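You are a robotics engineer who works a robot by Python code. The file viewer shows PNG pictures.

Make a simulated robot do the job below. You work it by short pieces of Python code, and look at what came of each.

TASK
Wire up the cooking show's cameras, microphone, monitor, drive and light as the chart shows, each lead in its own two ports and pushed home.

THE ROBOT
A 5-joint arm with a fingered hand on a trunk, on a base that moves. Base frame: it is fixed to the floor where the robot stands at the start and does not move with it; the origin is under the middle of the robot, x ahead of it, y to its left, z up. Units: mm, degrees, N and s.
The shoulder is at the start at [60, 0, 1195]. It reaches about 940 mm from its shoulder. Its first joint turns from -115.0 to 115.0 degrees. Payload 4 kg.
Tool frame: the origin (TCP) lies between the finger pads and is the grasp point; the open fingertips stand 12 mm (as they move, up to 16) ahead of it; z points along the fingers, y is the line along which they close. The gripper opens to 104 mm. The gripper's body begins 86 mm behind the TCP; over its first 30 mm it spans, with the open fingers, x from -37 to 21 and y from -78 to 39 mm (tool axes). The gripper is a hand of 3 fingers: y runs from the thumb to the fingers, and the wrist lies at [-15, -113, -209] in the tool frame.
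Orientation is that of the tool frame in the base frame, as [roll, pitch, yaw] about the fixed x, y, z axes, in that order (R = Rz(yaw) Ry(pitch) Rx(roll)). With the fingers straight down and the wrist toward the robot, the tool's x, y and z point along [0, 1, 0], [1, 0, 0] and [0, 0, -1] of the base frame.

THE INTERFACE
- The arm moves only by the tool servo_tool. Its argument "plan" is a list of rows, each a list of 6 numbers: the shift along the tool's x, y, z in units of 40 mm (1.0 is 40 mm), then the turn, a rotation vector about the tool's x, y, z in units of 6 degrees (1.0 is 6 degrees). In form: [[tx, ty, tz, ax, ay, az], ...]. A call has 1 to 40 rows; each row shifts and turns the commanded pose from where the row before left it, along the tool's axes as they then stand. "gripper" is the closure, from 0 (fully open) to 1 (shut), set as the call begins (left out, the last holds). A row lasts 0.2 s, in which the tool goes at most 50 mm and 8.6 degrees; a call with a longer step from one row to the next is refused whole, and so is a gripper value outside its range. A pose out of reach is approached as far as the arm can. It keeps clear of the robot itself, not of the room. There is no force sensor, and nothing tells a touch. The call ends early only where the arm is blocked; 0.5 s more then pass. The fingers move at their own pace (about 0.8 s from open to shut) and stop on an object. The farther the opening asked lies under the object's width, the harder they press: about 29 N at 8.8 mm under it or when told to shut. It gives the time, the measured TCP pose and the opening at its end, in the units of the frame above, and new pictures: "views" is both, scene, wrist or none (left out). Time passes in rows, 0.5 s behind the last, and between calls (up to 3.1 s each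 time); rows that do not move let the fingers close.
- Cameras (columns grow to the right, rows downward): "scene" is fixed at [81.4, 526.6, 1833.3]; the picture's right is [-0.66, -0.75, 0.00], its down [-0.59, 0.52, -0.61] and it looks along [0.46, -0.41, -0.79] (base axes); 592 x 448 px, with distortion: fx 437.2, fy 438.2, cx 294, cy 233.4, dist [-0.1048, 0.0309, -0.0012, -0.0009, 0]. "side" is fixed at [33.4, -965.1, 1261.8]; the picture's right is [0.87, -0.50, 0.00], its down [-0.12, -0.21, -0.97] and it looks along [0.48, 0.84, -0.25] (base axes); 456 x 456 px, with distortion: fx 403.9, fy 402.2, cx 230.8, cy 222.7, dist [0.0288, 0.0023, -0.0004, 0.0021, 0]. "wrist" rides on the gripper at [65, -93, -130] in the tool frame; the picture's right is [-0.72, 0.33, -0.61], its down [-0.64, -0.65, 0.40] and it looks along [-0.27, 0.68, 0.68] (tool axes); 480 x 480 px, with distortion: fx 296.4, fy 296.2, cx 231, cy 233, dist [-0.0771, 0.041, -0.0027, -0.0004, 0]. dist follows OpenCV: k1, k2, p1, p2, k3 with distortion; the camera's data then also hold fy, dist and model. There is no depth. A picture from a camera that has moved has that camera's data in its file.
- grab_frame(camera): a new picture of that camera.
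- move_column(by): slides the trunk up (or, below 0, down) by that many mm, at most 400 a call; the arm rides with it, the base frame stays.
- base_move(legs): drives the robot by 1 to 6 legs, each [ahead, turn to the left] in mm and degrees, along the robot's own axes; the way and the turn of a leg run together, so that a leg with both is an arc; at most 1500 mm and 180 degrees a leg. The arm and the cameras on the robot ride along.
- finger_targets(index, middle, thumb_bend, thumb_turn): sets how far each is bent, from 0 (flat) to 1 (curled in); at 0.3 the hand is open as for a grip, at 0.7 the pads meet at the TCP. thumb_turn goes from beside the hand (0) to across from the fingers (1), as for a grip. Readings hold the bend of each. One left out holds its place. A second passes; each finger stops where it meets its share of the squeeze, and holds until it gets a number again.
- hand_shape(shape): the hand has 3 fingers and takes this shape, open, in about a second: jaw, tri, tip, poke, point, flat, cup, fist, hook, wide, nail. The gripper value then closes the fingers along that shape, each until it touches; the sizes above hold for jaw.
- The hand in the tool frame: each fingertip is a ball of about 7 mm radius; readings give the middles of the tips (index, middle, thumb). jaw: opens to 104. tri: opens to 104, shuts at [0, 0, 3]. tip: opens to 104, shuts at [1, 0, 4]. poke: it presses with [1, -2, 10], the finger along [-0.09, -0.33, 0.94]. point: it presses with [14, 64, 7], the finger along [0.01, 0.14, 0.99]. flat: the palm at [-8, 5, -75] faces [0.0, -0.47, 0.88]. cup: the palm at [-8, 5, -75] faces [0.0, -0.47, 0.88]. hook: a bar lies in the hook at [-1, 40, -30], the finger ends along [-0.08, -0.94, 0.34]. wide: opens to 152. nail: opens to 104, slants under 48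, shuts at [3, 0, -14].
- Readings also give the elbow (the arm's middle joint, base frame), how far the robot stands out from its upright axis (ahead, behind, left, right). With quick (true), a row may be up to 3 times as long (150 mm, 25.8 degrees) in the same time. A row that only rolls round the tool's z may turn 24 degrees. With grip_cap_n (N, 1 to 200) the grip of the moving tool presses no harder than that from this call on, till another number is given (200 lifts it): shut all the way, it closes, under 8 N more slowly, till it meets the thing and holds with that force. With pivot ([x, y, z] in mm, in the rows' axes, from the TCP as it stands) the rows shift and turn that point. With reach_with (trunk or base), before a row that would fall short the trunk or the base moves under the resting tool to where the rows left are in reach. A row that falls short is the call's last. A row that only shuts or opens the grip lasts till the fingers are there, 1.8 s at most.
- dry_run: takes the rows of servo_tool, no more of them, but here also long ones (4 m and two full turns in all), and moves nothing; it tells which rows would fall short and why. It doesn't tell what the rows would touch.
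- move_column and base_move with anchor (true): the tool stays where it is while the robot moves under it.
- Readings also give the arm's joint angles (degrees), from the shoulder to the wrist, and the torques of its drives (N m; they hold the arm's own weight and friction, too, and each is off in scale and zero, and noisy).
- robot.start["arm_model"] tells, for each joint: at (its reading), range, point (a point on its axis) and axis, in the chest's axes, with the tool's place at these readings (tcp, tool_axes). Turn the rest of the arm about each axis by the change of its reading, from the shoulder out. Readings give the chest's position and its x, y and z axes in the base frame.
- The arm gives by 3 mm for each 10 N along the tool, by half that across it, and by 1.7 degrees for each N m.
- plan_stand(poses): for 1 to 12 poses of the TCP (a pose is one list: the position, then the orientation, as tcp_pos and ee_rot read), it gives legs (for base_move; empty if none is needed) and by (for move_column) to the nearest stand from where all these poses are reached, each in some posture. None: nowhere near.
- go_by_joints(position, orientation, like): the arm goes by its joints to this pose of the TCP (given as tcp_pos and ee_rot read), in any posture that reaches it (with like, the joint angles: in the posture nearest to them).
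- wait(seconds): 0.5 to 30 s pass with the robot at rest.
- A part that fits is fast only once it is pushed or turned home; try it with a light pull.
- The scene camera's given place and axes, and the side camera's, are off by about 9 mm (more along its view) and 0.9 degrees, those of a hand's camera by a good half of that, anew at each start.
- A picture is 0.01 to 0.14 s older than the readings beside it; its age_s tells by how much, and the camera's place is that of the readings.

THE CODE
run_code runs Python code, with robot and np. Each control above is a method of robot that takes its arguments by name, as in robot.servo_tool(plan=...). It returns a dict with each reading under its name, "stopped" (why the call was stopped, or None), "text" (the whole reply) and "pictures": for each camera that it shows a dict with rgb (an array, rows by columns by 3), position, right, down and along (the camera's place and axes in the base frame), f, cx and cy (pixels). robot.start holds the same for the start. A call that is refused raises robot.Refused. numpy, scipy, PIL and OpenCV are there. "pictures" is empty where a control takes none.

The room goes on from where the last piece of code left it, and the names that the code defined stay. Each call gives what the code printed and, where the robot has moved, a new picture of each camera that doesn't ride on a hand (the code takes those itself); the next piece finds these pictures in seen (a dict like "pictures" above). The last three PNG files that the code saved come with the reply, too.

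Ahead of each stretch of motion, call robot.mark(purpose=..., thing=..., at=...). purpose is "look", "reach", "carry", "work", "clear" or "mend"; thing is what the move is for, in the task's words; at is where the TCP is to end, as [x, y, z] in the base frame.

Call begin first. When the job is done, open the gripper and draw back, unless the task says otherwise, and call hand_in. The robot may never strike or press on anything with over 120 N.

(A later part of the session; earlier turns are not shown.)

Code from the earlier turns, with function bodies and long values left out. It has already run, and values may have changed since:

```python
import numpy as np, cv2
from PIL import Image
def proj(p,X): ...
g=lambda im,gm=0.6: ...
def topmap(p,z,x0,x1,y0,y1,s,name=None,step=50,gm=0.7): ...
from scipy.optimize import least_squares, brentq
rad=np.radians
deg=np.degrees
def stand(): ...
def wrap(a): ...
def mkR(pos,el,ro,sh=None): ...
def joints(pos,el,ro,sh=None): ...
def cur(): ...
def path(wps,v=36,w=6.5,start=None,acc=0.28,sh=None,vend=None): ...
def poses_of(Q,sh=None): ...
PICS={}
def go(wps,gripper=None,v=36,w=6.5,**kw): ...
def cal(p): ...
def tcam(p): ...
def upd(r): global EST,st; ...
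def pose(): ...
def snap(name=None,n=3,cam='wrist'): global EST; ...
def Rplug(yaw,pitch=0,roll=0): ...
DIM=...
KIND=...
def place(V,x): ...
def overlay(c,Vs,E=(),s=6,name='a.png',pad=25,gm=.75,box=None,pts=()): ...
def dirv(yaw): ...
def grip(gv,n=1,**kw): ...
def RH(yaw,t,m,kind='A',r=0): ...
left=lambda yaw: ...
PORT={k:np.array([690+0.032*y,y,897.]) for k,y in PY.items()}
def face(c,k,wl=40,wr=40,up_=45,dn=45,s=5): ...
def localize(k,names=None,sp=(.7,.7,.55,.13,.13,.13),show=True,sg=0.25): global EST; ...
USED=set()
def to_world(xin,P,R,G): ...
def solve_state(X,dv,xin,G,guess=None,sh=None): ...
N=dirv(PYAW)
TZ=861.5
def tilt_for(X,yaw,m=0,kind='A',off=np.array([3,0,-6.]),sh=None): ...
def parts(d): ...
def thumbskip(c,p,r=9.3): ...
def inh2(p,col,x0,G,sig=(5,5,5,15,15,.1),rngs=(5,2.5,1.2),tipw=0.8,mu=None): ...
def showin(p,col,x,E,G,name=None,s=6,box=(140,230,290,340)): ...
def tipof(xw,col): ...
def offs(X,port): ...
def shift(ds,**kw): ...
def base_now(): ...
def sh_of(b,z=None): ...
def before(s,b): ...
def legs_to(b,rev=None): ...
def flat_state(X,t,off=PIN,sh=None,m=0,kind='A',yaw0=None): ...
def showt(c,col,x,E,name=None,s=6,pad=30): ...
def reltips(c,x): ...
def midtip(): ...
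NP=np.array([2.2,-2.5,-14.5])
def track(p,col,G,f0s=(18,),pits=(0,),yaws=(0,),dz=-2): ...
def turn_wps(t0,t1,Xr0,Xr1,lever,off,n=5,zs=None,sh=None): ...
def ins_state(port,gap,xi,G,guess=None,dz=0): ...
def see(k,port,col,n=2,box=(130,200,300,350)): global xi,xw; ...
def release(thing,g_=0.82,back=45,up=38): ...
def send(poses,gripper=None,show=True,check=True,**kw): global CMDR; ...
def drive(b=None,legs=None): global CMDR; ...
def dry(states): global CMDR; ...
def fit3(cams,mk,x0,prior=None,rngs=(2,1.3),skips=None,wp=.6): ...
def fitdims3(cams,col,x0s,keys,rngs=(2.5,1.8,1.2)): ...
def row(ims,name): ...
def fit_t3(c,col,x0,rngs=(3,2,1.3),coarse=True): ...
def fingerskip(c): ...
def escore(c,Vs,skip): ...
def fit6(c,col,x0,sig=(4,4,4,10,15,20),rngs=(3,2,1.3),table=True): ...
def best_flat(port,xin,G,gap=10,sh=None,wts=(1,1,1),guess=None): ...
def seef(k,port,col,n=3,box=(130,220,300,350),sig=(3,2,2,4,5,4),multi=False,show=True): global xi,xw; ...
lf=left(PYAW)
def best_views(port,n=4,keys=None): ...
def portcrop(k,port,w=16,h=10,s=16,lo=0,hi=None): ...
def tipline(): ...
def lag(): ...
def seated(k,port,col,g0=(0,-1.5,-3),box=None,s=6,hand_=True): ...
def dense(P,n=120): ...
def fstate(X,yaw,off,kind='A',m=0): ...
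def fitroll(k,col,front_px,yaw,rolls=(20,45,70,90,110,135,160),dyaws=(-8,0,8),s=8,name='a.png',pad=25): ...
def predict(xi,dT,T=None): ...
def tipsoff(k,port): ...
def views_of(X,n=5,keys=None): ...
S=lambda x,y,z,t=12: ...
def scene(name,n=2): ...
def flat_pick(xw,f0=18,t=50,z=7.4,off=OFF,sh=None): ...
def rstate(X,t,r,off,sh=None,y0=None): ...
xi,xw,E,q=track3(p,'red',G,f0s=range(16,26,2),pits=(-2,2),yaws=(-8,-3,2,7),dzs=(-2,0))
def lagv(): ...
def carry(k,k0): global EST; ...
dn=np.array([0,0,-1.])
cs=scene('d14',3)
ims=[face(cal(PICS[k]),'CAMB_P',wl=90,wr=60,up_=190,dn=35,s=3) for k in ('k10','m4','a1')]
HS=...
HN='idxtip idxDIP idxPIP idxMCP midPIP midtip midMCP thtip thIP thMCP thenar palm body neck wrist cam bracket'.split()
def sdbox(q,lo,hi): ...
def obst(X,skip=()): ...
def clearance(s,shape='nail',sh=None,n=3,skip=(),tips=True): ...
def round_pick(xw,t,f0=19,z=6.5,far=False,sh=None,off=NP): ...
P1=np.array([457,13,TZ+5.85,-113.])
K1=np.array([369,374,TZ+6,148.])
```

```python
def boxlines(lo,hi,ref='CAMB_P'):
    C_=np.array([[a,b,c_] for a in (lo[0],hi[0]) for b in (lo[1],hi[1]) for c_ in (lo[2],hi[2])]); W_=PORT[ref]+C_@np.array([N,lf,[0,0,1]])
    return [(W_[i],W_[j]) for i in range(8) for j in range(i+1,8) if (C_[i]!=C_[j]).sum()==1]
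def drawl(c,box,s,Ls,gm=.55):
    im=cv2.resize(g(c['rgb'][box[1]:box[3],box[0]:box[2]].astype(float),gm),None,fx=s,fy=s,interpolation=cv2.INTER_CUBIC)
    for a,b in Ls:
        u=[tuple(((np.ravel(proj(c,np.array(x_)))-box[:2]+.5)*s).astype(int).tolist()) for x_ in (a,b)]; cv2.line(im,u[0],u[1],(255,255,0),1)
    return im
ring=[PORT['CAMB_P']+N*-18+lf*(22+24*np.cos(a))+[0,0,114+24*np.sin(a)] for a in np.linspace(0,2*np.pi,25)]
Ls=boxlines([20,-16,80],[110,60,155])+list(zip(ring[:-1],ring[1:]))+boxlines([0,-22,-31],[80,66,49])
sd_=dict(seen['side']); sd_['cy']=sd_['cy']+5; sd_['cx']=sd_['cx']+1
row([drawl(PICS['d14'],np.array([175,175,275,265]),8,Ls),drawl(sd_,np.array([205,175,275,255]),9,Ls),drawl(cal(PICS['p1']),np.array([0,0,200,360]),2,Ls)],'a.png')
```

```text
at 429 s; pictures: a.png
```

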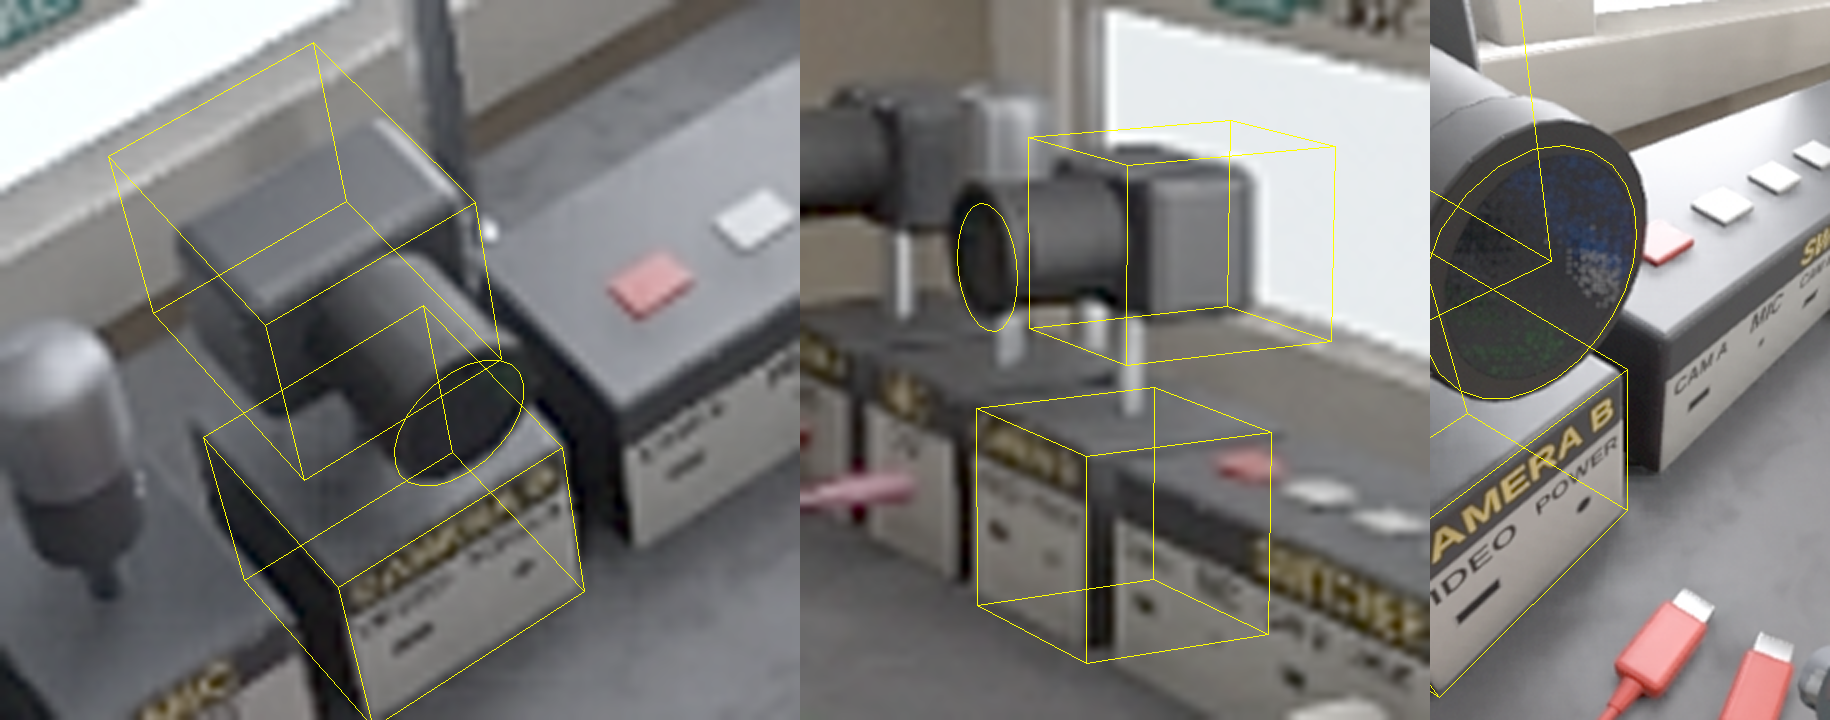

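```python
def obst(X,skip=()):
    q=offs(X,'CAMB_P'); yl=lambda k:offs(PORT[k],'CAMB_P')[1]; D={'table':X[2]-TZ,'boxes':sdbox(q,[0,-810,-40],[120,270,48])}
    for nm,y in (('B',22),('A',yl('CAMA'))):
        r_=np.hypot(q[1]-y,q[2]-118)-26; D['lens'+nm]=sdbox(np.array([q[0],r_]),[-18,-99],[40,0]); D['cam'+nm]=sdbox(q,[29,y-39,88],[74,y+39,150])
    D['mic']=sdbox(np.array([np.hypot(q[0]-45,q[1]-yl('MIC')),q[2]]),[-99,40],[24,160])
    ym=(yl('MON_V')+yl('MON_P'))/2; D['screen']=sdbox(q,[36,ym-105,75],[60,ym+105,215]); D['ring']=sdbox(q,[36,yl('LIGHT')-70,110],[60,yl('LIGHT')+70,260])
    for k in USED:
        if k not in skip: w=6 if k in('SW_POWER','MIC','CAMB_P','SW_MIC','MON_P','LIGHT') or k[:3]=='HUB' else 9.5; D[k]=sdbox(q,[-40,yl(k)-w,-6],[0,yl(k)+w,6])
    k=min(D,key=D.get); return D[k],k
for sy in (0,60,120,200,300,400):
    sh=np.r_[70,sy,1300,0]
    for t in (18,24):
        s_,y=round_pick(P1,t,far=True,sh=sh)
        G_=RH(0,t,0).T; xi_=np.r_[NP@G_+[19,0,-1],0,0,0]
        si=solve_state(PORT['CAMB_P'],N,xi_,G_,guess=np.r_[PORT['CAMB_P']-N*20,75,95],sh=sh)
        print(sy,t,'P1 yaw',round(y),joints(s_[:3],s_[3],s_[4],sh).round(0)[[3,4,5]],'ins',si[3:].round(0),clearance(si,sh=sh,tips=False,n=4))
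# what the earlier round insertions had
for k in ('j11','k16'):
    c=cal(PICS[k]); print(k,PICS[k]['st']['joint angles'],[ (nm,round(obst(c['P']+c['R']@np.array(pt,float),USED)[0]-r)) for (pt,r),nm in zip(HS['nail'],HN) if nm in('idxPIP','midPIP','thIP','thMCP','thenar','cam')])
```

```text
0 18 P1 yaw -104 [  67. -152.  584.] ins [ 75. 117.] [(3, 'cam', 'camB'), (9, 'idxPIP', 'table'), (9, 'midPIP', 'table'), (11, 'thIP', 'boxes')]
0 24 P1 yaw -109 [  71. -144.  597.] ins [ 70. 122.] [(6, 'midPIP', 'table'), (7, 'idxPIP', 'table'), (12, 'thIP', 'boxes'), (15, 'thMCP', 'boxes')]
60 18 P1 yaw -112 [  66. -152.  584.] ins [ 75. 112.] [(3, 'cam', 'camB'), (9, 'midPIP', 'table'), (11, 'idxPIP', 'table'), (11, 'thIP', 'boxes')]
60 24 P1 yaw -118 [  71. -144.  597.] ins [ 71. 116.] [(7, 'midPIP', 'table'), (8, 'idxPIP', 'table'), (12, 'thIP', 'boxes'), (15, 'thMCP', 'boxes')]
120 18 P1 yaw -121 [  68. -152.  592.] ins [ 76. 106.] [(3, 'cam', 'camB'), (10, 'midPIP', 'table'), (11, 'thIP', 'boxes'), (12, 'idxPIP', 'table')]
120 24 P1 yaw -127 [  72. -144.  605.] ins [ 71. 110.] [(8, 'midPIP', 'table'), (10, 'idxPIP', 'table'), (12, 'thIP', 'boxes'), (14, 'cam', 'lensB')]
200 18 P1 yaw -132 [  73. -152.  614.] ins [76. 98.] [(3, 'cam', 'camB'), (11, 'midPIP', 'table'), (11, 'thIP', 'boxes'), (12, 'thMCP', 'boxes')]
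200 24 P1 yaw -137 [  77. -144.  628.] ins [ 71. 102.] [(9, 'cam', 'lensB'), (9, 'midPIP', 'table'), (12, 'idxPIP', 'table'), (12, 'thIP', 'boxes')]
300 18 P1 yaw -143 [  83. -152.  659.] ins [75. 88.] [(2, 'cam', 'lensB'), (11, 'thIP', 'boxes'), (11, 'thMCP', 'boxes'), (12, 'midPIP', 'table')]
300 24 P1 yaw -149 [  89. -144.  672.] ins [71. 91.] [(4, 'cam', 'lensB'), (11, 'midPIP', 'table'), (12, 'thIP', 'boxes'), (15, 'idxPIP', 'table')]
400 18 P1 yaw -152 [ nan  nan 717.] ins [75. 79.] [(-1, 'cam', 'lensB'), (11, 'thIP', 'boxes'), (11, 'thMCP', 'boxes'), (11, 'thenar', 'lensB')]
400 24 P1 yaw -158 [ nan  nan 731.] ins [70. 82.] [(0, 'cam', 'lensB'), (12, 'thIP', 'boxes'), (13, 'midPIP', 'table'), (15, 'thMCP', 'boxes')]
j11 [-38.9, 77.3, 0.0, 62.1, 0.0, 39.6, 95.6] [('idxPIP', 8), ('midPIP', 17), ('thIP', 1), ('thMCP', -3), ('thenar', 18), ('cam', 37)]
k16 [-60.9, 99.1, 0.0, 51.5, 0.0, 6.2, 123.6] [('idxPIP', 5), ('midPIP', 5), ('thIP', 6), ('thMCP', 12), ('thenar', 32), ('cam', 25)]
at 429 s; pictures: none, as the robot has not moved
```

```python
def two_legs(b):
    """turn, straight, arc: the last turn is driven as a tight arc"""
    a=base_now(); best=None
    for sg in (1,-1):
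        def f(v):
            h=a[2]+v[0]; th=wrap(b[2]-h); L=sg*abs(th)*.9; ch=L*np.sinc(th/360)
            return a[:2]+sg*v[1]*dirv(h)[:2]+ch*dirv(h+th/2)[:2]-b[:2]
        d=np.array(b[:2])-a[:2]; h0=wrap(deg(np.arctan2(d[1],d[0]))+(0 if sg>0 else 180)-a[2]); s=least_squares(f,[h0,np.hypot(*d)]); v=s.x; th=wrap(b[2]-a[2]-v[0])
        if s.cost<1 and v[1]>0 and (best is None or abs(v[0])+abs(th)<best[0]): best=(abs(v[0])+abs(th),[[0.,float(v[0])],[float(sg*v[1]),0.],[float(sg*abs(th)*.9),float(th)]])
    if best is None: return legs_to(b)
    return [l for l in best[1] if abs(l[0])>1 or abs(l[1])>.7]
b=np.array([14,277,-20.]); shb=sh_of(b)
s_,y=round_pick(P1,-9,far=True,sh=shb); print(shb,s_,y,joints(s_[:3],s_[3],s_[4],shb))
hov=s_+np.r_[0,0,130,0,0]; s1=before(hov,b); print(s1,joints(s1[:3],s1[3],s1[4]))
w=release('red lead (CAMERA A end)',g_=0.68,back=50,up=45)
W=w+[np.r_[545,420,975,60,85],np.r_[480,440,990,95,130],s1]
print([clearance(q,'tip',n=1) for q in path(W)[::2]])
```

```text
[  70.38  256.48 1236.39  -20.  ] [463.32  35.47 854.02 127.92 165.24] -106.89505050728957 [  8.63  67.92  76.43  73.57 165.24 591.49]
[465.33 462.05 984.02 127.92 165.24] [  8.63  51.56  83.6   82.76 165.24 567.17]
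[[(-2, 'idxtip', 'CAMA')], [(22, 'thtip', 'CAMA')], [(71, 'thtip', 'table')], [(84, 'idxtip', 'table')], [(92, 'idxtip', 'table')], [(98, 'idxtip', 'table')], [(101, 'idxtip', 'table')], [(105, 'idxtip', 'table')], [(107, 'idxtip', 'table')], [(110, 'idxtip', 'table')], [(111, 'idxtip', 'table')], [(112, 'idxtip', 'table')], [(112, 'idxtip', 'table')], [(112, 'idxtip', 'table')], [(111, 'idxtip', 'table')]]
at 430 s; pictures: scene, side
```

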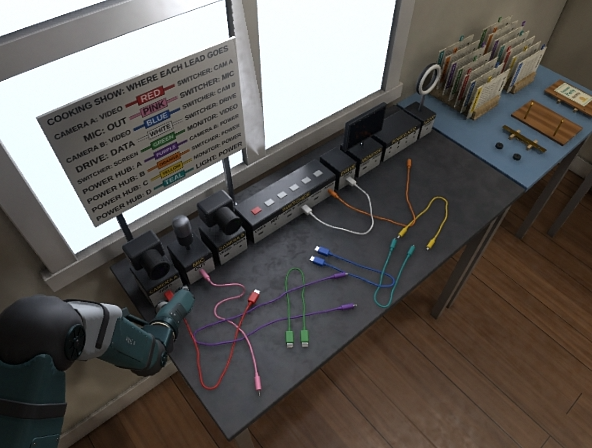

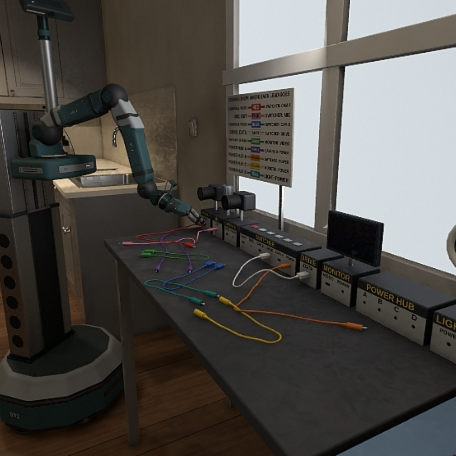

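```python
go(W,w=8.2)
upd(robot.hand_shape(shape='nail'))
robot.mark(purpose='reach',thing='purple lead, plug for CAMERA B',at=[float(v) for v in s_[:3]])
drive(legs=[[0,float(-125-base_now()[2])],[235,0],[250,35]])
a=base_now(); L_=two_legs(b); print(L_)
```

```text
t=435.4 n=24 tcp=[467.3 461.7 983.2] err=[ 1.97 -0.35 -0.82] rot=[-0.14  0.    0.38] w=35.8 tips=[1.0, 22.9, 3.7],[0.0, -24.5, 1.8] q=[8.2, 51.7, 0.0, 83.4, 0.0, 82.7, 165.3] tq=[-0.2, -21.05, 0.22, -5.15, -0.03, 0.71, 0.13]
base 443.0 [-19.9  473.2  -90.03] shoulder [ -19.93  413.2  1235.94  -90.03] tcp [-91.1, -34.5, 983.5]
[[147.73331211917187, 0.0], [63.01030424089003, 70.01144915654447]]
at 443 s; pictures: scene, side
```

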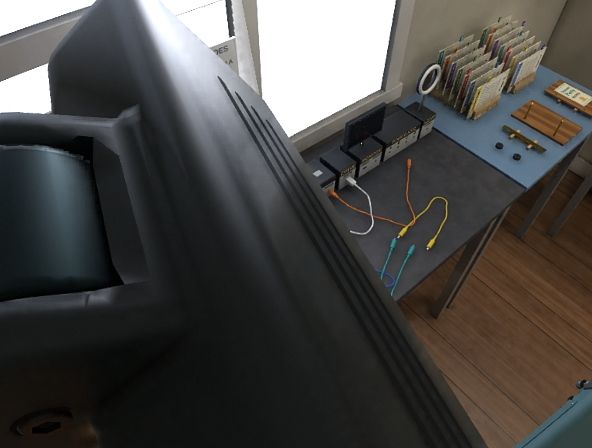

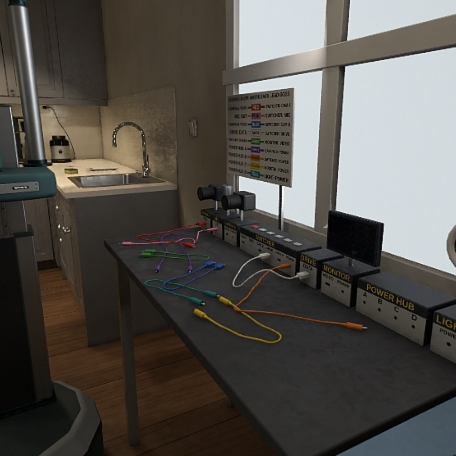

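```python
drive(legs=L_)
s_,y=round_pick(P1,-9,far=True); print(s_,y); zt=mkR(s_[:3],s_[3],s_[4])[:,2]
go([s_+np.r_[-zt*32,0,0]],gripper=0.76)
p=snap('q1',2); localize('q1'); c=cal(p); xw,E,res,sd=fit_t3(c,'purple',P1[[0,1,3]]); print(xw,res,reltips(c,xw)); showt(c,'purple',xw,E,'a.png',s=5,pad=70)
```

```text
base 447.5 [ 14.   275.8  -19.74] shoulder [  70.47  255.53 1235.69  -19.74] tcp [467.1, 38.2, 983.2]
[463.31  35.46 854.02 127.92 165.24] -106.79555658181668
t=449.4 n=7 tcp=[461.4  29.9 886. ] err=[-0.47 -0.77  0.37] rot=[-0.06 -0.19 -0.11] w=25.8 tips=[2.7, 17.1, -14.9],[2.0, -21.1, -16.2] q=[9.4, 63.4, 0.0, 79.3, 0.0, 75.0, 165.2] tq=[-0.41, -21.96, 0.33, -4.41, -0.03, 0.66, 0.14]
[ 462.74   13.05  867.35 -115.96    0.      0.  ] [0.12] [[ -7.4  -24.75  32.59]
 [-13.5   12.95  34.11]]
at 449 s; pictures: scene, side, a.png
```

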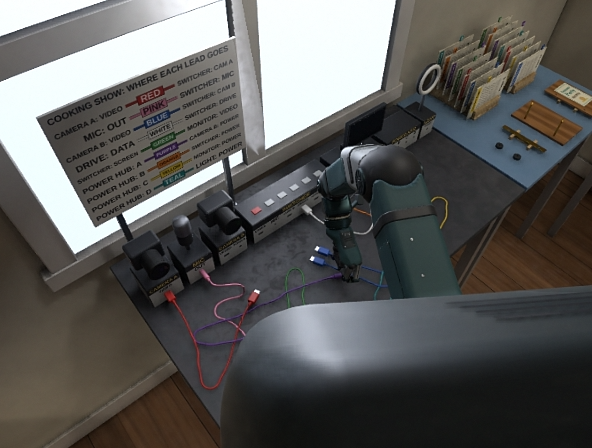

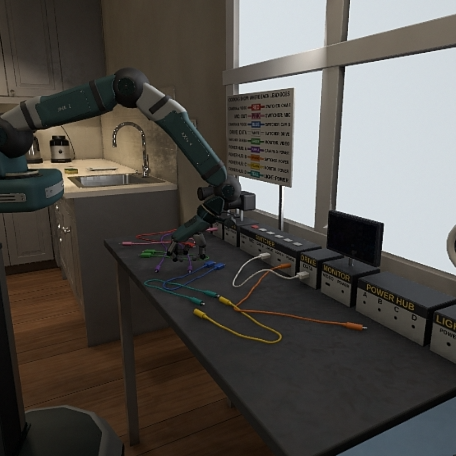

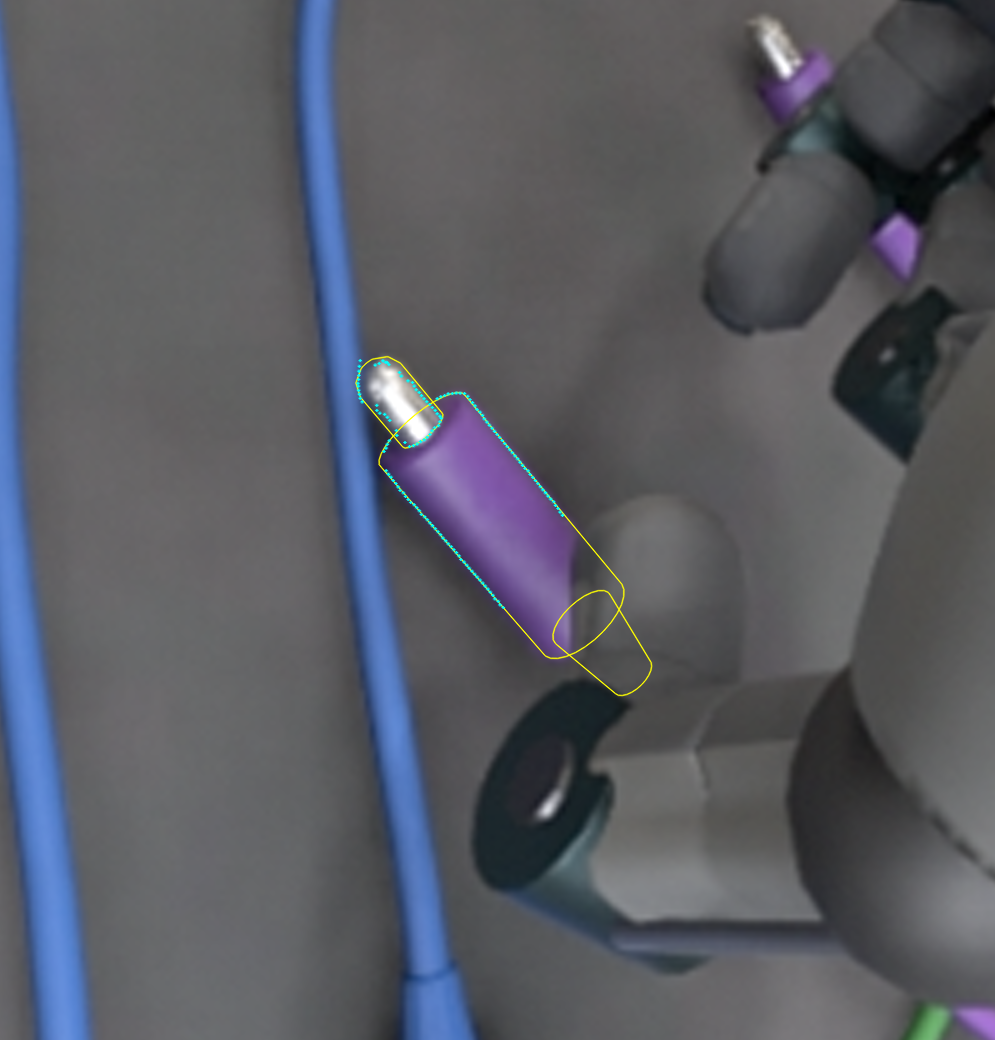

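```python
def preview(c,states,tips,ctr,r=55,s=8,name='a.png',z=None):
    z=TZ+3 if z is None else z; x0,x1,y0,y1=ctr[0]-r,ctr[0]+r,ctr[1]-r,ctr[1]+r; im=topmap(c,z,int(x0),int(x1),int(y0),int(y1),s,step=10)
    for s_ in states:
        R=mkR(s_[:3],s_[3],s_[4])
        for t_ in tips:
            X=s_[:3]+R@np.array(t_,float); cv2.circle(im,(int((int(y1)-X[1])*s),int((int(x1)-X[0])*s)),7*s,(255,255,0),1)
    Image.fromarray(im).save(name)
def round_state(xw,f0=19.5,z=6.3,far=False,tmin=None,tmax=None,off=NP,dl=0):
    """square pick if the arm allows it, else the nearest tilt in the window"""
    X=xw[:3]-dirv(xw[3])*f0+left(xw[3])*dl; X[2]=TZ+z; t=tilt_for(X,xw[3],0,'A',off=off)[0]
    t=float(np.clip(t,-36 if tmin is None else tmin,(-7 if far else 25) if tmax is None else tmax))
    x2=np.r_[xw[:3]+left(xw[3])*dl,xw[3]]; s_,y=round_pick(x2,t,f0,z,far,off=off); return s_,t,y
NP2=np.array([2.3,-2,-15.3])
s_,t0,y=round_state(xw,far=True,off=NP2); print(s_,t0,y)
preview(c,[s_],[(2.7,15,-15),(2,-19,-16)],xw[:3]-dirv(xw[3])*15)
```

```text
[470.71  35.15 852.89 127.55 168.46] -7.0 -108.66591164702659
at 449 s; pictures: a.png
```

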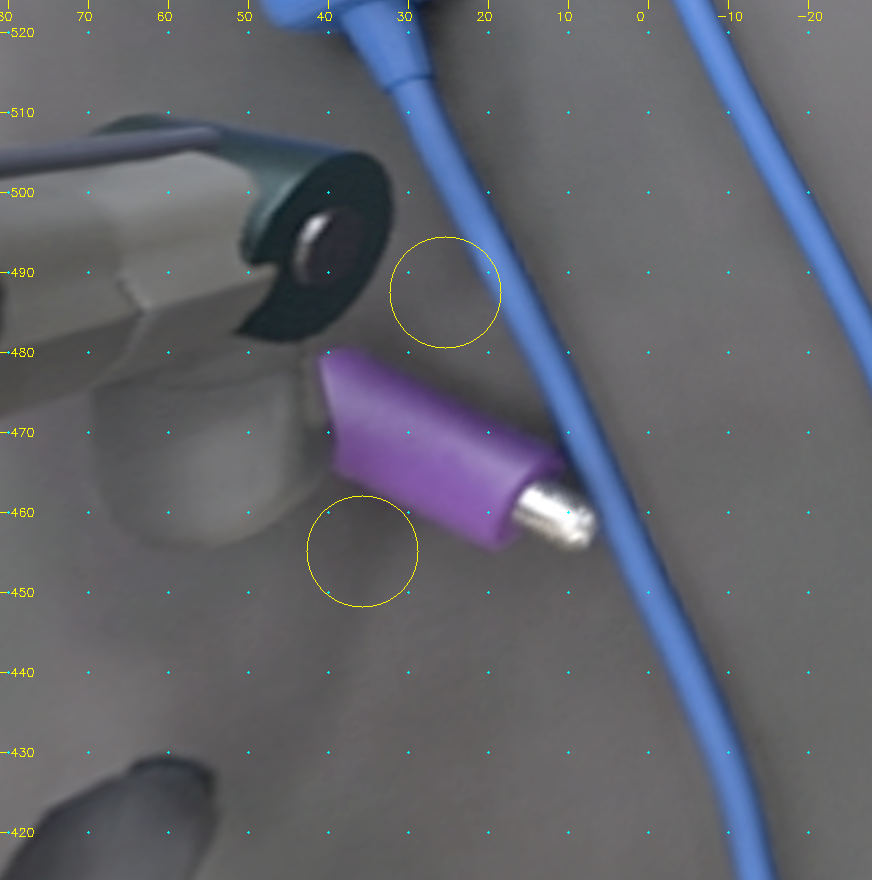

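```python
zt=mkR(s_[:3],s_[3],s_[4])[:,2]
go([s_+np.r_[0,0,12,0,0],s_],gripper=0.79,v=12)
robot.mark(purpose='carry',thing='purple lead to CAMERA B: POWER',at=[float(v) for v in PORT['CAMB_P']-N*20])
grip(1.0,n=2,grip_cap_n=6)
G=RH(0,t0,0).T
p=snap('q2',2); r_=track(p,'purple',G,f0s=(17,19,21),yaws=(-6,0),dz=-1)
```

```text
t=451.1 n=7 tcp=[469.2  35.4 854.1] err=[-1.51  0.25  1.21] rot=[0.03 0.09 0.28] w=22.5 tips=[1.8, 18.2, -13.8],[1.8, -19.0, -15.2] q=[8.0, 68.4, 0.0, 75.2, 0.0, 74.1, 168.4] tq=[-0.21, -20.23, 0.22, -4.57, -0.02, 0.51, 0.1]
t=452.8 tcp=[469.2, 35.8, 853.9] w=7.3 tips=[[3.8, 8.8, -13.5], [-7.8, -3.4, -52.7], [2.6, -12.9, -15.3]] bend=[0.75, 0.97, 0.5, 1.0] tq=[0.01, -20.32, 0.21, -4.61, -0.04, 0.36, 0.06]
in hand [24.88  1.53 14.14 -2.7   2.29  0.  ] [0.09] 144 tips [-18.99 -11.24  -0.45 -20.9   10.39   1.56] 
world [ 463.45   12.2   867.47 -111.21    2.28   -0.15]
at 453 s; pictures: scene, side
```

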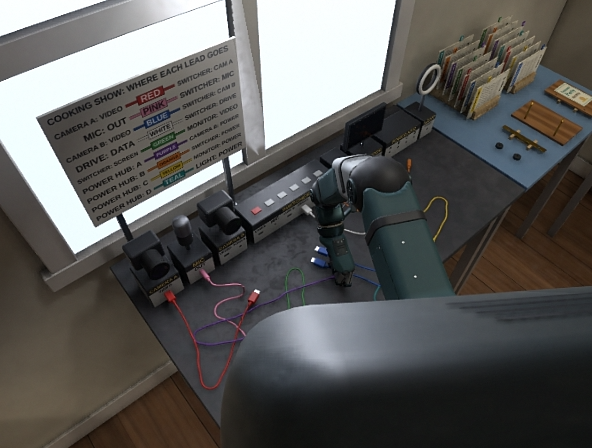

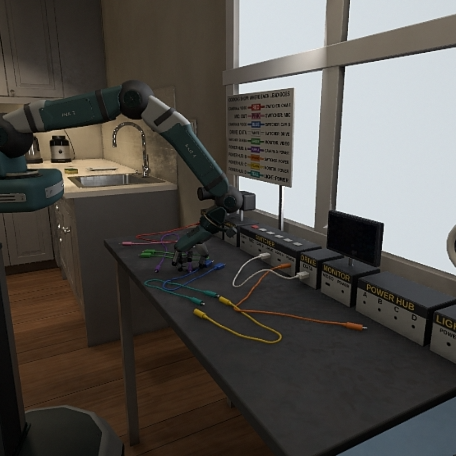

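```python
def swing(pts,s0=None):
    """states that carry the held plug level, pinch at X and pointing along yaw"""
    off=midtip(); at=G@Rplug(*xi[3:6])[:,0]; s=cur() if s0 is None else s0; out=[]
    for X,yw in pts:
        def f(v):
            R=mkR(v[:3],v[3],v[4]); return np.r_[v[:3]+R@off-np.array(X,float),100*(R@at-dirv(yw))]
        r_=least_squares(f,s); s=r_.x; assert r_.cost<.5,(X,yw,r_.cost); out.append(s)
    return out
off=midtip(); P,R=pose(); X0=P+R@off
Xp=np.array([588,150,TZ+6.6]); sN,yN=flat_state(Xp,t0,off=off); print(yN,sN)
W=swing([(X0+[0,0,12],-111),(X0+[8,6,38],-100),([515,62,TZ+50],-55),([555,100,TZ+50],0),([580,135,TZ+36],48)])+[sN+np.r_[0,-1,12,0,0],sN]
for w_ in W: print(w_.round(0),joints(w_[:3],w_[3],w_[4]).round(0),clearance(w_,n=1,tips=False))
Xr=Xp-dirv(yN)*10.5
W2,y2=turn_wps(t0,31,Xr,Xr+[0,0,.3],10.5,off,n=4); print(y2,W2[-1],clearance(W2[-1],n=2,tips=False))
```

```text
86.3049167902839 [589.73 144.95 854.2   52.45 -11.54]
[461.  40. 872. 176. 171.] [ nan  nan  nan  nan  nan 746.] [(-34, 'wrist', 'boxes')]
[468.  45. 913. 244. 185.] [ nan  nan  nan  nan  nan 782.] [(-195, 'wrist', 'table')]
[506.  62. 923. 262. 226.] [ nan  nan  nan  nan  nan 754.] [(-221, 'wrist', 'table')]
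[549.  94. 924. 263. 276.] [ nan  nan  nan  nan  nan 752.] [(-225, 'wrist', 'table')]
[579. 128. 911. 256. 323.] [ nan  nan  nan  nan  nan 784.] [(-240, 'wrist', 'table')]
[590. 144. 866.  52. -12.] [ -7.  53. 113. -23. -12. 447.] [(18, 'thIP', 'table')]
[590. 145. 854.  52. -12.] [ -7.  55. 112. -24. -12. 451.] [(6, 'thIP', 'table')]
40.34366129794283 [600.22 147.78 854.41  43.21  44.95] [(1, 'midPIP', 'table'), (5, 'thIP', 'table')]
at 453 s; pictures: none, as the robot has not moved
```

```python
def at_pinch(X,el,ro,off=None):
    off=midtip() if off is None else off; P=np.array(X,float)
    for i in range(4): P=np.array(X,float)-mkR(P,el,ro)@off
    return np.r_[P,el,ro]
def plug_at(s,xi_=None): return to_world(xi if xi_ is None else xi_,s[:3],mkR(s[:3],s[3],s[4]),G)
s0=cur(); Xp=np.array([600,146,TZ+7.]); sL,yL=flat_state(Xp,32,off=off); dL=dirv(yL)
W=[s0+np.r_[0,0,12,0,0],at_pinch(X0+[10,6,42],122,160),at_pinch([520,62,TZ+58],92,112),at_pinch([562,108,TZ+52],56,64),sL+np.r_[-dL*20+[0,0,24],0,0]]
W2=[sL+np.r_[-dL*10+[0,0,9],0,0],sL+np.r_[-dL*3+[0,0,1.5],0,0],sL]
Q=path(W,w=8,vend=None)
for q_ in list(Q[::3])+W2: print(plug_at(q_).round(0),joints(q_[:3],q_[3],q_[4]).round(0),clearance(q_,n=1,tips=False))
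```

```text
[ 462.   17.  855. -111.    4.    6.] [  8.  68.  76.  74. 168. 594.] [(11, 'thIP', 'table')]
[ 480.   25.  891. -101.   -1.   15.] [  7.  58.  85.  67. 157. 561.] [(50, 'midPIP', 'table')]
[506.  35. 898. -82.  -3.  29.] [  7.  52.  95.  51. 137. 523.] [(49, 'idxPIP', 'table')]
[529.  48. 902. -62.   2.  40.] [  6.  48. 103.  35. 118. 489.] [(42, 'idxPIP', 'table')]
[551.  66. 906. -43.  13.  46.] [  5.  46. 111.  17. 100. 457.] [(38, 'midPIP', 'table')]
[568.  88. 909. -24.  27.  44.] [  3.  45. 117.  -2.  82. 428.] [(36, 'midPIP', 'table')]
[584. 113. 909.   0.  39.  32.] [  1.  48. 120. -21.  65. 410.] [(37, 'midPIP', 'table')]
[601. 138. 894.  28.  43.  13.] [ -2.  53. 120. -38.  50. 410.] [(29, 'midPIP', 'table')]
[613. 152. 873.  35.  43.   8.] [ -4.  58. 117. -43.  46. 426.] [(10, 'midPIP', 'table')]
[618. 156. 866.  36.  43.   8.] [ -4.  60. 116. -43.  46. 433.] [(2, 'midPIP', 'table')]
[621. 158. 864.  36.  43.   8.] [ -5.  60. 115. -42.  46. 435.] [(1, 'midPIP', 'table')]
at 453 s; pictures: none, as the robot has not moved
```

```python
xi=r_[0] if len(r_)==4 else None
if xi is None: xi=track(PICS['q2'],'purple',G,f0s=(19,),dz=-1)[0]
for q_ in list(Q[::4])+W2: print(plug_at(q_).round(0))
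Qall=np.vstack([Q,path(W2,v=7,start=Q[-1])]); print(len(Qall),dry(Qall[:40]))
```

```text
[ 463.   12.  874. -111.    2.   -0.]
[488.  22. 912. -95.  -4.  13.]
[518.  36. 918. -68.  -2.  31.]
[545.  59. 923. -42.  12.  40.]
[567.  90. 926. -16.  30.  35.]
[588. 127. 917.  20.  41.  13.]
[605. 149. 890.  35.  41.   2.]
[610. 153. 883.  36.  41.   2.]
[612. 155. 881.  36.  41.   2.]
32 every row is in reach
at 453 s; pictures: scene, side
```

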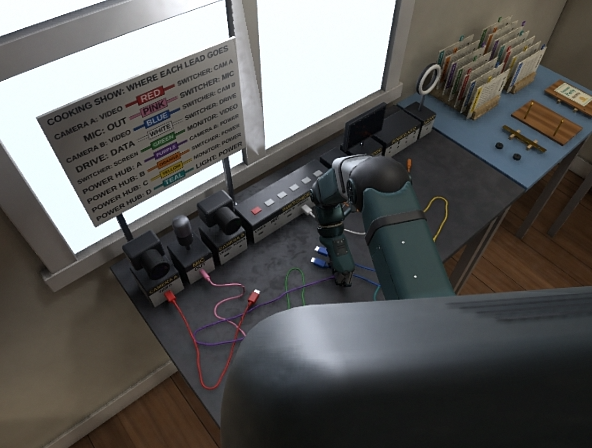

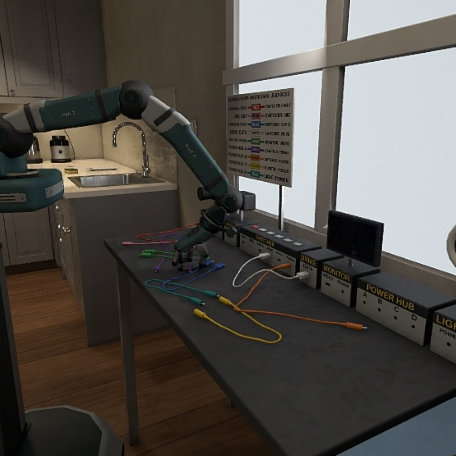

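```python
send(poses_of(Qall),gripper=1.0,grip_cap_n=5.5)
G=RH(0,32,0).T
p=snap('q3',2); localize('q3'); xi,xw,E,q=track(p,'purple',G,f0s=(17,21),pits=(0,12,25),yaws=(-5,5),dz=0); showin(p,'purple',xi,E,G,'a.png',box=(130,200,310,350))
```

```text
t=460.0 n=32 tcp=[605.  147.  855.6] err=[-0.09 -0.56  1.01] rot=[-0.07 -0.05  0.08] w=6.8 tips=[3.8, 8.8, -13.5],[2.6, -12.9, -15.3] q=[-4.7, 59.7, 0.0, 115.2, 0.0, -42.2, 46.1] tq=[-0.88, -16.87, 0.12, -1.85, 0.01, -0.24, 0.02]
loc q3 [ 1.97 -0.39 -0.54  0.09  0.07 -0.03] ['CAMB_V', 'CAMB_P', 'SW_A', 'SW_MIC', 'SW_B', 'SW_SCREEN'] max px 0.77
in hand [15.25  2.84 12.72  0.04  2.34  0.  ] [0.14] 168 tips [-19.14 -11.63   1.53 -21.06  10.07   2.5 ] 
world [616.5  159.02 868.27  39.71   2.28   0.07]
at 460 s; pictures: scene, side, a.png
```

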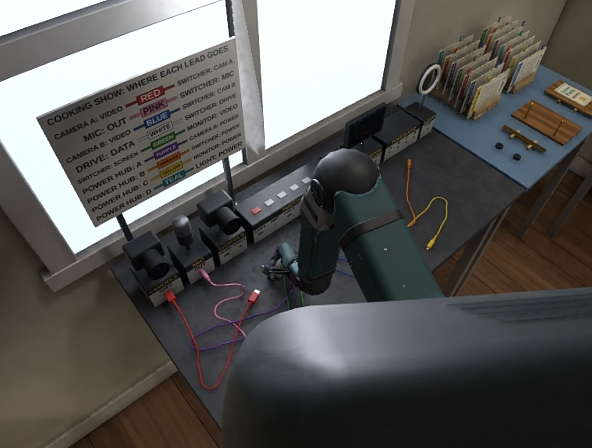

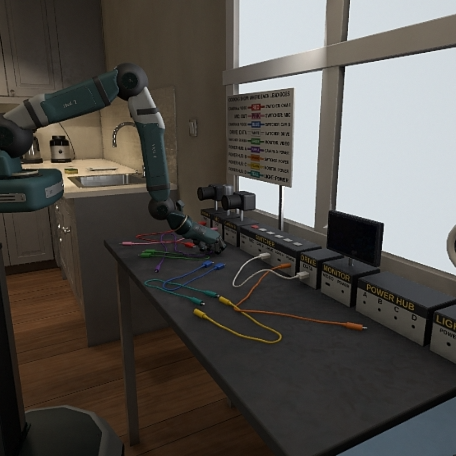

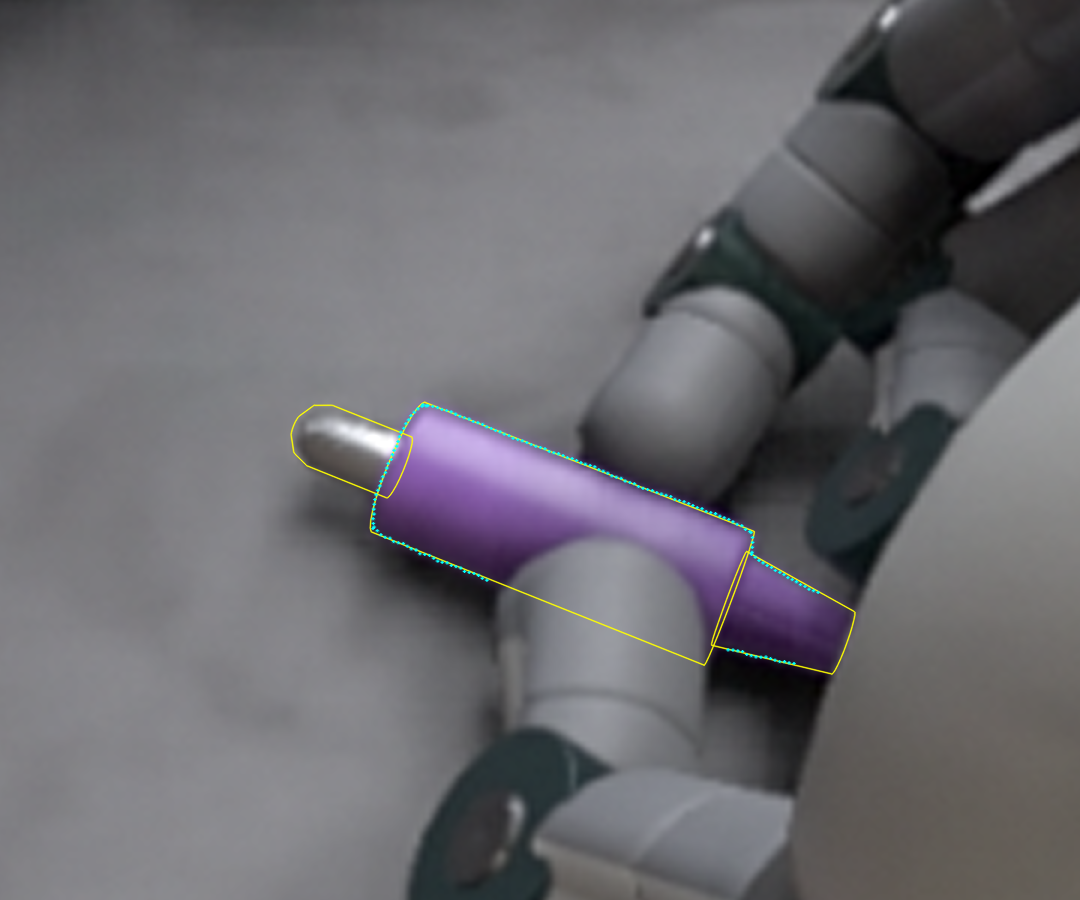

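```python
shift([[0,0,-1.5],[0,0,-2.5]])
p=snap('q4',1); localize('q4',show=False); xi,sd,E,res,q=inh2(p,'purple',xi,G); print(xi,res,q.ravel())
for gap in (15,0):
    si=ins_state('CAMB_P',gap,xi,G); print(si,joints(si[:3],si[3],si[4]).round(0),clearance(si,tips=False,n=4))
```

```text
t=460.7 n=2 tcp=[605.3 148.1 856. ] err=[-1.26  1.    2.93] rot=[-0.08 -0.14  0.07] w=6.4 tips=[3.8, 8.8, -13.5],[2.6, -12.9, -15.3] q=[-4.6, 59.9, 0.0, 115.0, 0.0, -42.3, 46.1] tq=[-0.34, -15.23, 0.12, -1.56, -0.02, 0.19, -0.1]
[15.4   2.92 13.43 -0.6   0.98  0.  ] [0.12] [-19.2  -11.92   0.36 -21.39   9.75   1.29]
[664.99 180.74 880.59  64.99  99.73] [-10.  56. 100.  -1. 100. 504.] [(7, 'midPIP', 'table'), (12, 'idxPIP', 'table'), (15, 'cam', 'lensB'), (31, 'thIP', 'boxes')]
[679.99 180.38 880.6   65.    99.98] [-10.  57.  97.   1. 100. 518.] [(7, 'midPIP', 'table'), (8, 'cam', 'lensB'), (12, 'idxPIP', 'table'), (16, 'thIP', 'boxes')]
at 461 s; pictures: scene, side
```

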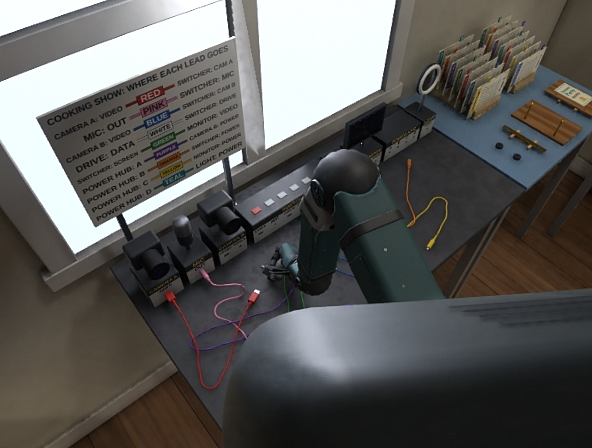

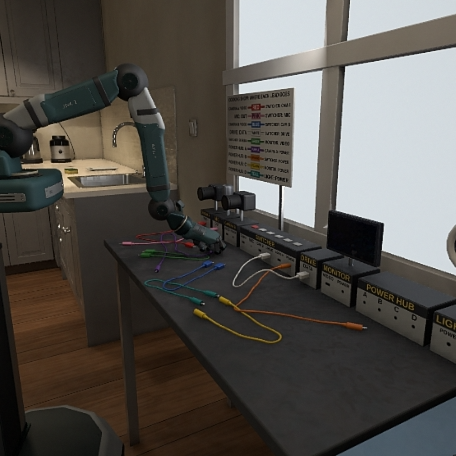

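```python
si=ins_state('CAMB_P',17,xi,G); s0=cur(); Lv=lagv(); print(Lv)
W=[s0+np.r_[2,1,12,1,3],s0+(si-s0)*[.45,.55,1.15,.55,.55],si-np.r_[Lv*.6,0,0]]
print([clearance(q_,n=1,tips=False) for q_ in path(W,w=7.5)])
go(W,w=7.5,v=20)
p,c=see('q5','CAMB_P','purple'); print(list(p['ports']),lag())
si=ins_state('CAMB_P',0,xi,G); print(si,clearance(si,tips=False,n=3))
```

```text
[-1.09  0.53 -1.95]
[[(6, 'midPIP', 'table')], [(13, 'midPIP', 'table')], [(16, 'midPIP', 'table')], [(18, 'midPIP', 'table')], [(19, 'midPIP', 'table')], [(17, 'midPIP', 'table')], [(15, 'midPIP', 'table')], [(12, 'midPIP', 'table')], [(11, 'midPIP', 'table')], [(9, 'midPIP', 'table')], [(9, 'midPIP', 'table')]]
t=463.1 n=11 tcp=[661.8 181.7 880.7] err=[-1.85  1.23 -1.06] rot=[-0.05 -0.16  0.06] w=5.9 tips=[4.0, 8.8, -13.3],[3.1, -13.4, -14.7] q=[-9.6, 56.0, 0.0, 100.8, 0.0, -2.0, 99.6] tq=[-0.3, -20.03, 0.24, -4.4, 0.02, -0.45, 0.01]
in hand [16.33  1.43  8.97  0.67  2.32  0.  ] [0.13] 163 tips [-19.91  -9.99   5.24 -21.12  12.22   6.  ] 
world [678.92 176.95 886.3   -1.18   1.97  37.09] front [-16.58   2.03  -6.66] tip [-7.09  2.07 -6.33]
['CAMB_V', 'CAMB_P', 'SW_A', 'SW_MIC'] [-0.81  0.32  0.79]
[678.85 178.98 885.62  66.86  99.96] [(13, 'cam', 'lensB'), (13, 'midPIP', 'table'), (16, 'thIP', 'boxes')]
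at 463 s; pictures: scene, side, a.png
```

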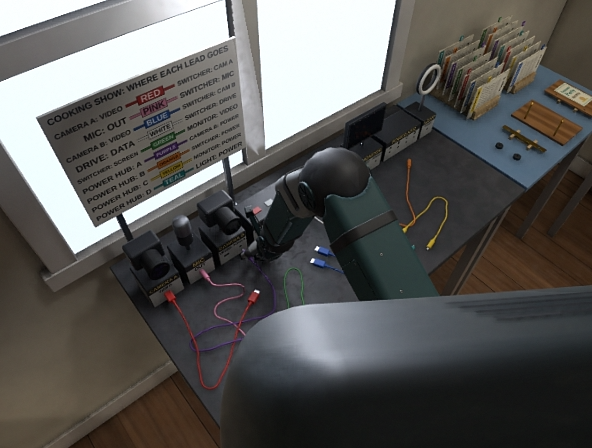

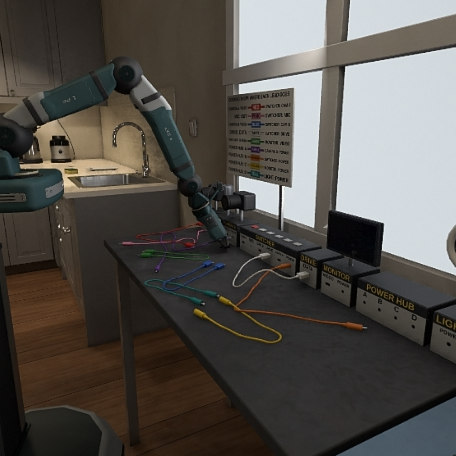

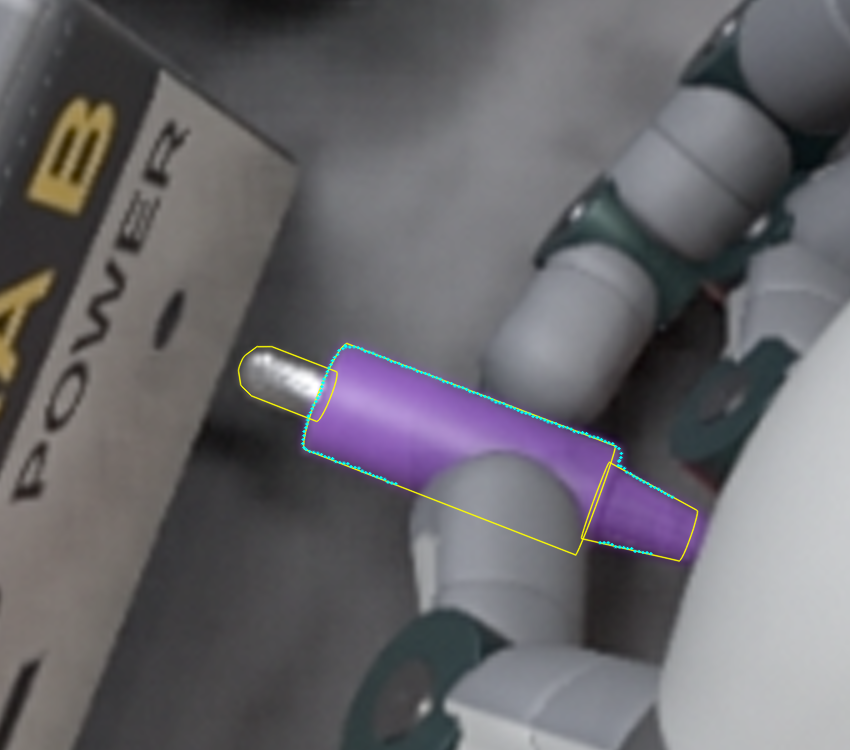

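```python
def inh4(p,col,x0,G,lat=-.5,tipw=.25,sig=(4,4,4,6,6,.1),rngs=(3,2,1.3)):
    c=tcam(p); Ps=parts(DIM[KIND[col]]); x0=np.array(x0,float); T=p['tips'][[0,2]]@G; fs=fingerskip(c); ts=thumbskip(c,p)
    def pr(x):
        q=(T-x[:3])@Rplug(*x[3:6]); return np.r_[(x-x0)/sig,((q[0,1]+q[1,1])/2-lat)/tipw]
    x,sd,E,res=fit3([c],lambda x:[[place(V,x)@G.T for V in Ps]],x0,prior=pr,rngs=rngs,skips=[lambda P:fs(P)|ts(P)])
    return x,sd,E[0],res,(T-x[:3])@Rplug(*x[3:6])
for k,G_,x0 in (('q2',RH(0,t0,0).T,[24.88,1.53,14.14,-2.7,2.29,0]),('q3',G,[15.25,2.84,12.72,0,2.3,0]),('q4',G,[15.4,2.92,13.43,-.6,1,0]),('q5',G,[16,2.4,11,.6,2,0])):
    for tw in (.15,3):
        x,sd,E,res,q=inh4(PICS[k],'purple',x0,G_,tipw=tw); c=cal(PICS[k]); print(k,tw,x,res,len(E),q.ravel(),to_world(x,c['P'],c['R'],G_)[[2,4]])
x,sd,E,res,q=inh4(PICS['q5'],'purple',x0,G); xw=to_world(x,c['P'],c['R'],G); print(offs(tipof(xw,'purple'),'CAMB_P')); showin(PICS['q5'],'purple',x,E,G,'a.png',box=(150,240,290,330),s=8)
```

```text
q2 0.15 [25.2   1.82 14.26 -2.24  1.95 -0.  ] [0.22] 192 [-19.39 -11.38  -0.67 -21.14  10.26   1.33] [867.58   1.94]
q2 3 [25.45  2.2  14.72 -2.19  2.11 -0.  ] [0.2] 195 [-19.65 -11.76  -1.07 -21.38   9.89   0.93] [868.04   2.09]
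q3 0.15 [15.25  1.39  9.89 -3.06 -3.07  0.  ] [0.13] 194 [-18.77 -11.2    2.58 -21.94  10.37   3.3 ] [865.44  -3.13]
q3 3 [15.39  1.15  9.52 -2.66 -2.53  0.  ] [0.11] 193 [-19.   -10.83   3.11 -22.01  10.75   3.86] [865.07  -2.59]
q4 0.15 [15.57  1.67 10.89 -2.33 -2.55  0.  ] [0.1] 198 [-19.16 -11.26   1.72 -22.05  10.34   2.49] [865.47  -2.6 ]
q4 3 [15.66  1.54 10.69 -1.99 -2.06  0.  ] [0.12] 199 [-19.31 -11.01   2.08 -22.06  10.61   2.87] [865.27  -2.1 ]
q5 0.15 [15.74  1.95  9.64 -2.07 -1.48 -0.  ] [0.17] 197 [-19.08 -11.44   3.27 -21.4   10.69   3.92] [887.15  -2.72]
q5 3 [16.79 -0.21  6.41  0.07  1.18  0.  ] [0.1] 186 [-20.31  -8.57   7.4  -21.77  13.63   8.14] [883.27   0.69]
[-7.61  2.11 -6.48]
at 463 s; pictures: a.png
```

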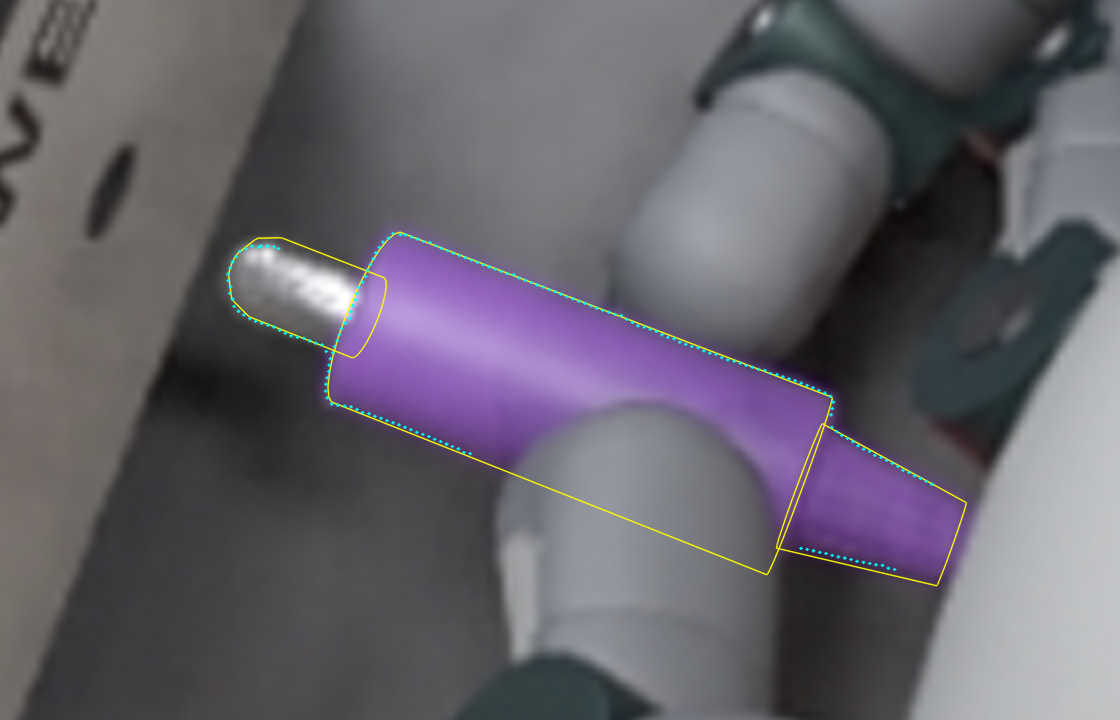

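```python
xi,sd,E,res,q=inh4(PICS['q5'],'purple',[15.7,2.7,11.3,-1,1.1,0],G,lat=-.8,tipw=.1,sig=(4,4,4,6,.25,.1)); print(xi,res,q.ravel())
si=ins_state('CAMB_P',11.5,xi,G); go([si],v=6,w=3)
p=snap('q6',2); localize('q6'); 
if 'CAMB_P' not in p.get('ports',{}): carry('q6','q5')
c=cal(p); xi,sd,E,res,q=inh4(p,'purple',xi,G,lat=-.8,tipw=.1,sig=(4,4,4,6,.25,.1)); xw=to_world(xi,c['P'],c['R'],G); print(xi,res,q.ravel(),xw,offs(tipof(xw,'purple'),'CAMB_P'))
def showport(k,port,col,xw,E=(),box=(140,235,250,315),s=9):
    c=cal(PICS[k]); a=np.linspace(0,2*np.pi,13)[:-1]; r_=DIM[KIND[col]]['pr']+.7
    return overlay(c,[place(V,xw) for V in parts(DIM[KIND[col]])],E,s=s,name=None,box=np.array(box),pts=[PORT[port]+r_*(np.cos(t)*lf+[0,0,np.sin(t)]) for t in a])
Image.fromarray(showport('q6','CAMB_P','purple',xw)).save('a.png')
```

```text
[15.64  2.84 10.99 -0.53  1.02 -0.  ] [0.16] [-19.14 -11.82   2.75 -20.84  10.37   3.5 ]
t=464.4 n=5 tcp=[668.8 179.5 883.2] err=[0.55 0.25 0.59] rot=[-0.01 -0.23  0.16] w=5.9 tips=[3.5, 8.9, -14.1],[3.1, -13.4, -14.7] q=[-9.5, 56.0, 0.0, 99.7, 0.0, -0.9, 99.5] tq=[0.03, -20.79, 0.22, -4.64, -0.01, -0.45, 0.02]
loc q6 [ 0.3  -0.44 -1.7   0.11  0.03 -0.04] ['CAMB_V', 'CAMB_P', 'SW_A', 'SW_MIC'] max px 0.53
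[16.75  3.55  9.52  1.39  1.03 -0.  ] [0.14] [-21.47 -11.93   4.68 -21.58  10.38   4.98] [685.1  176.55 891.58   0.24   1.33  37.02] [-0.9   2.07 -1.16]
at 465 s; pictures: scene, side, a.png
```

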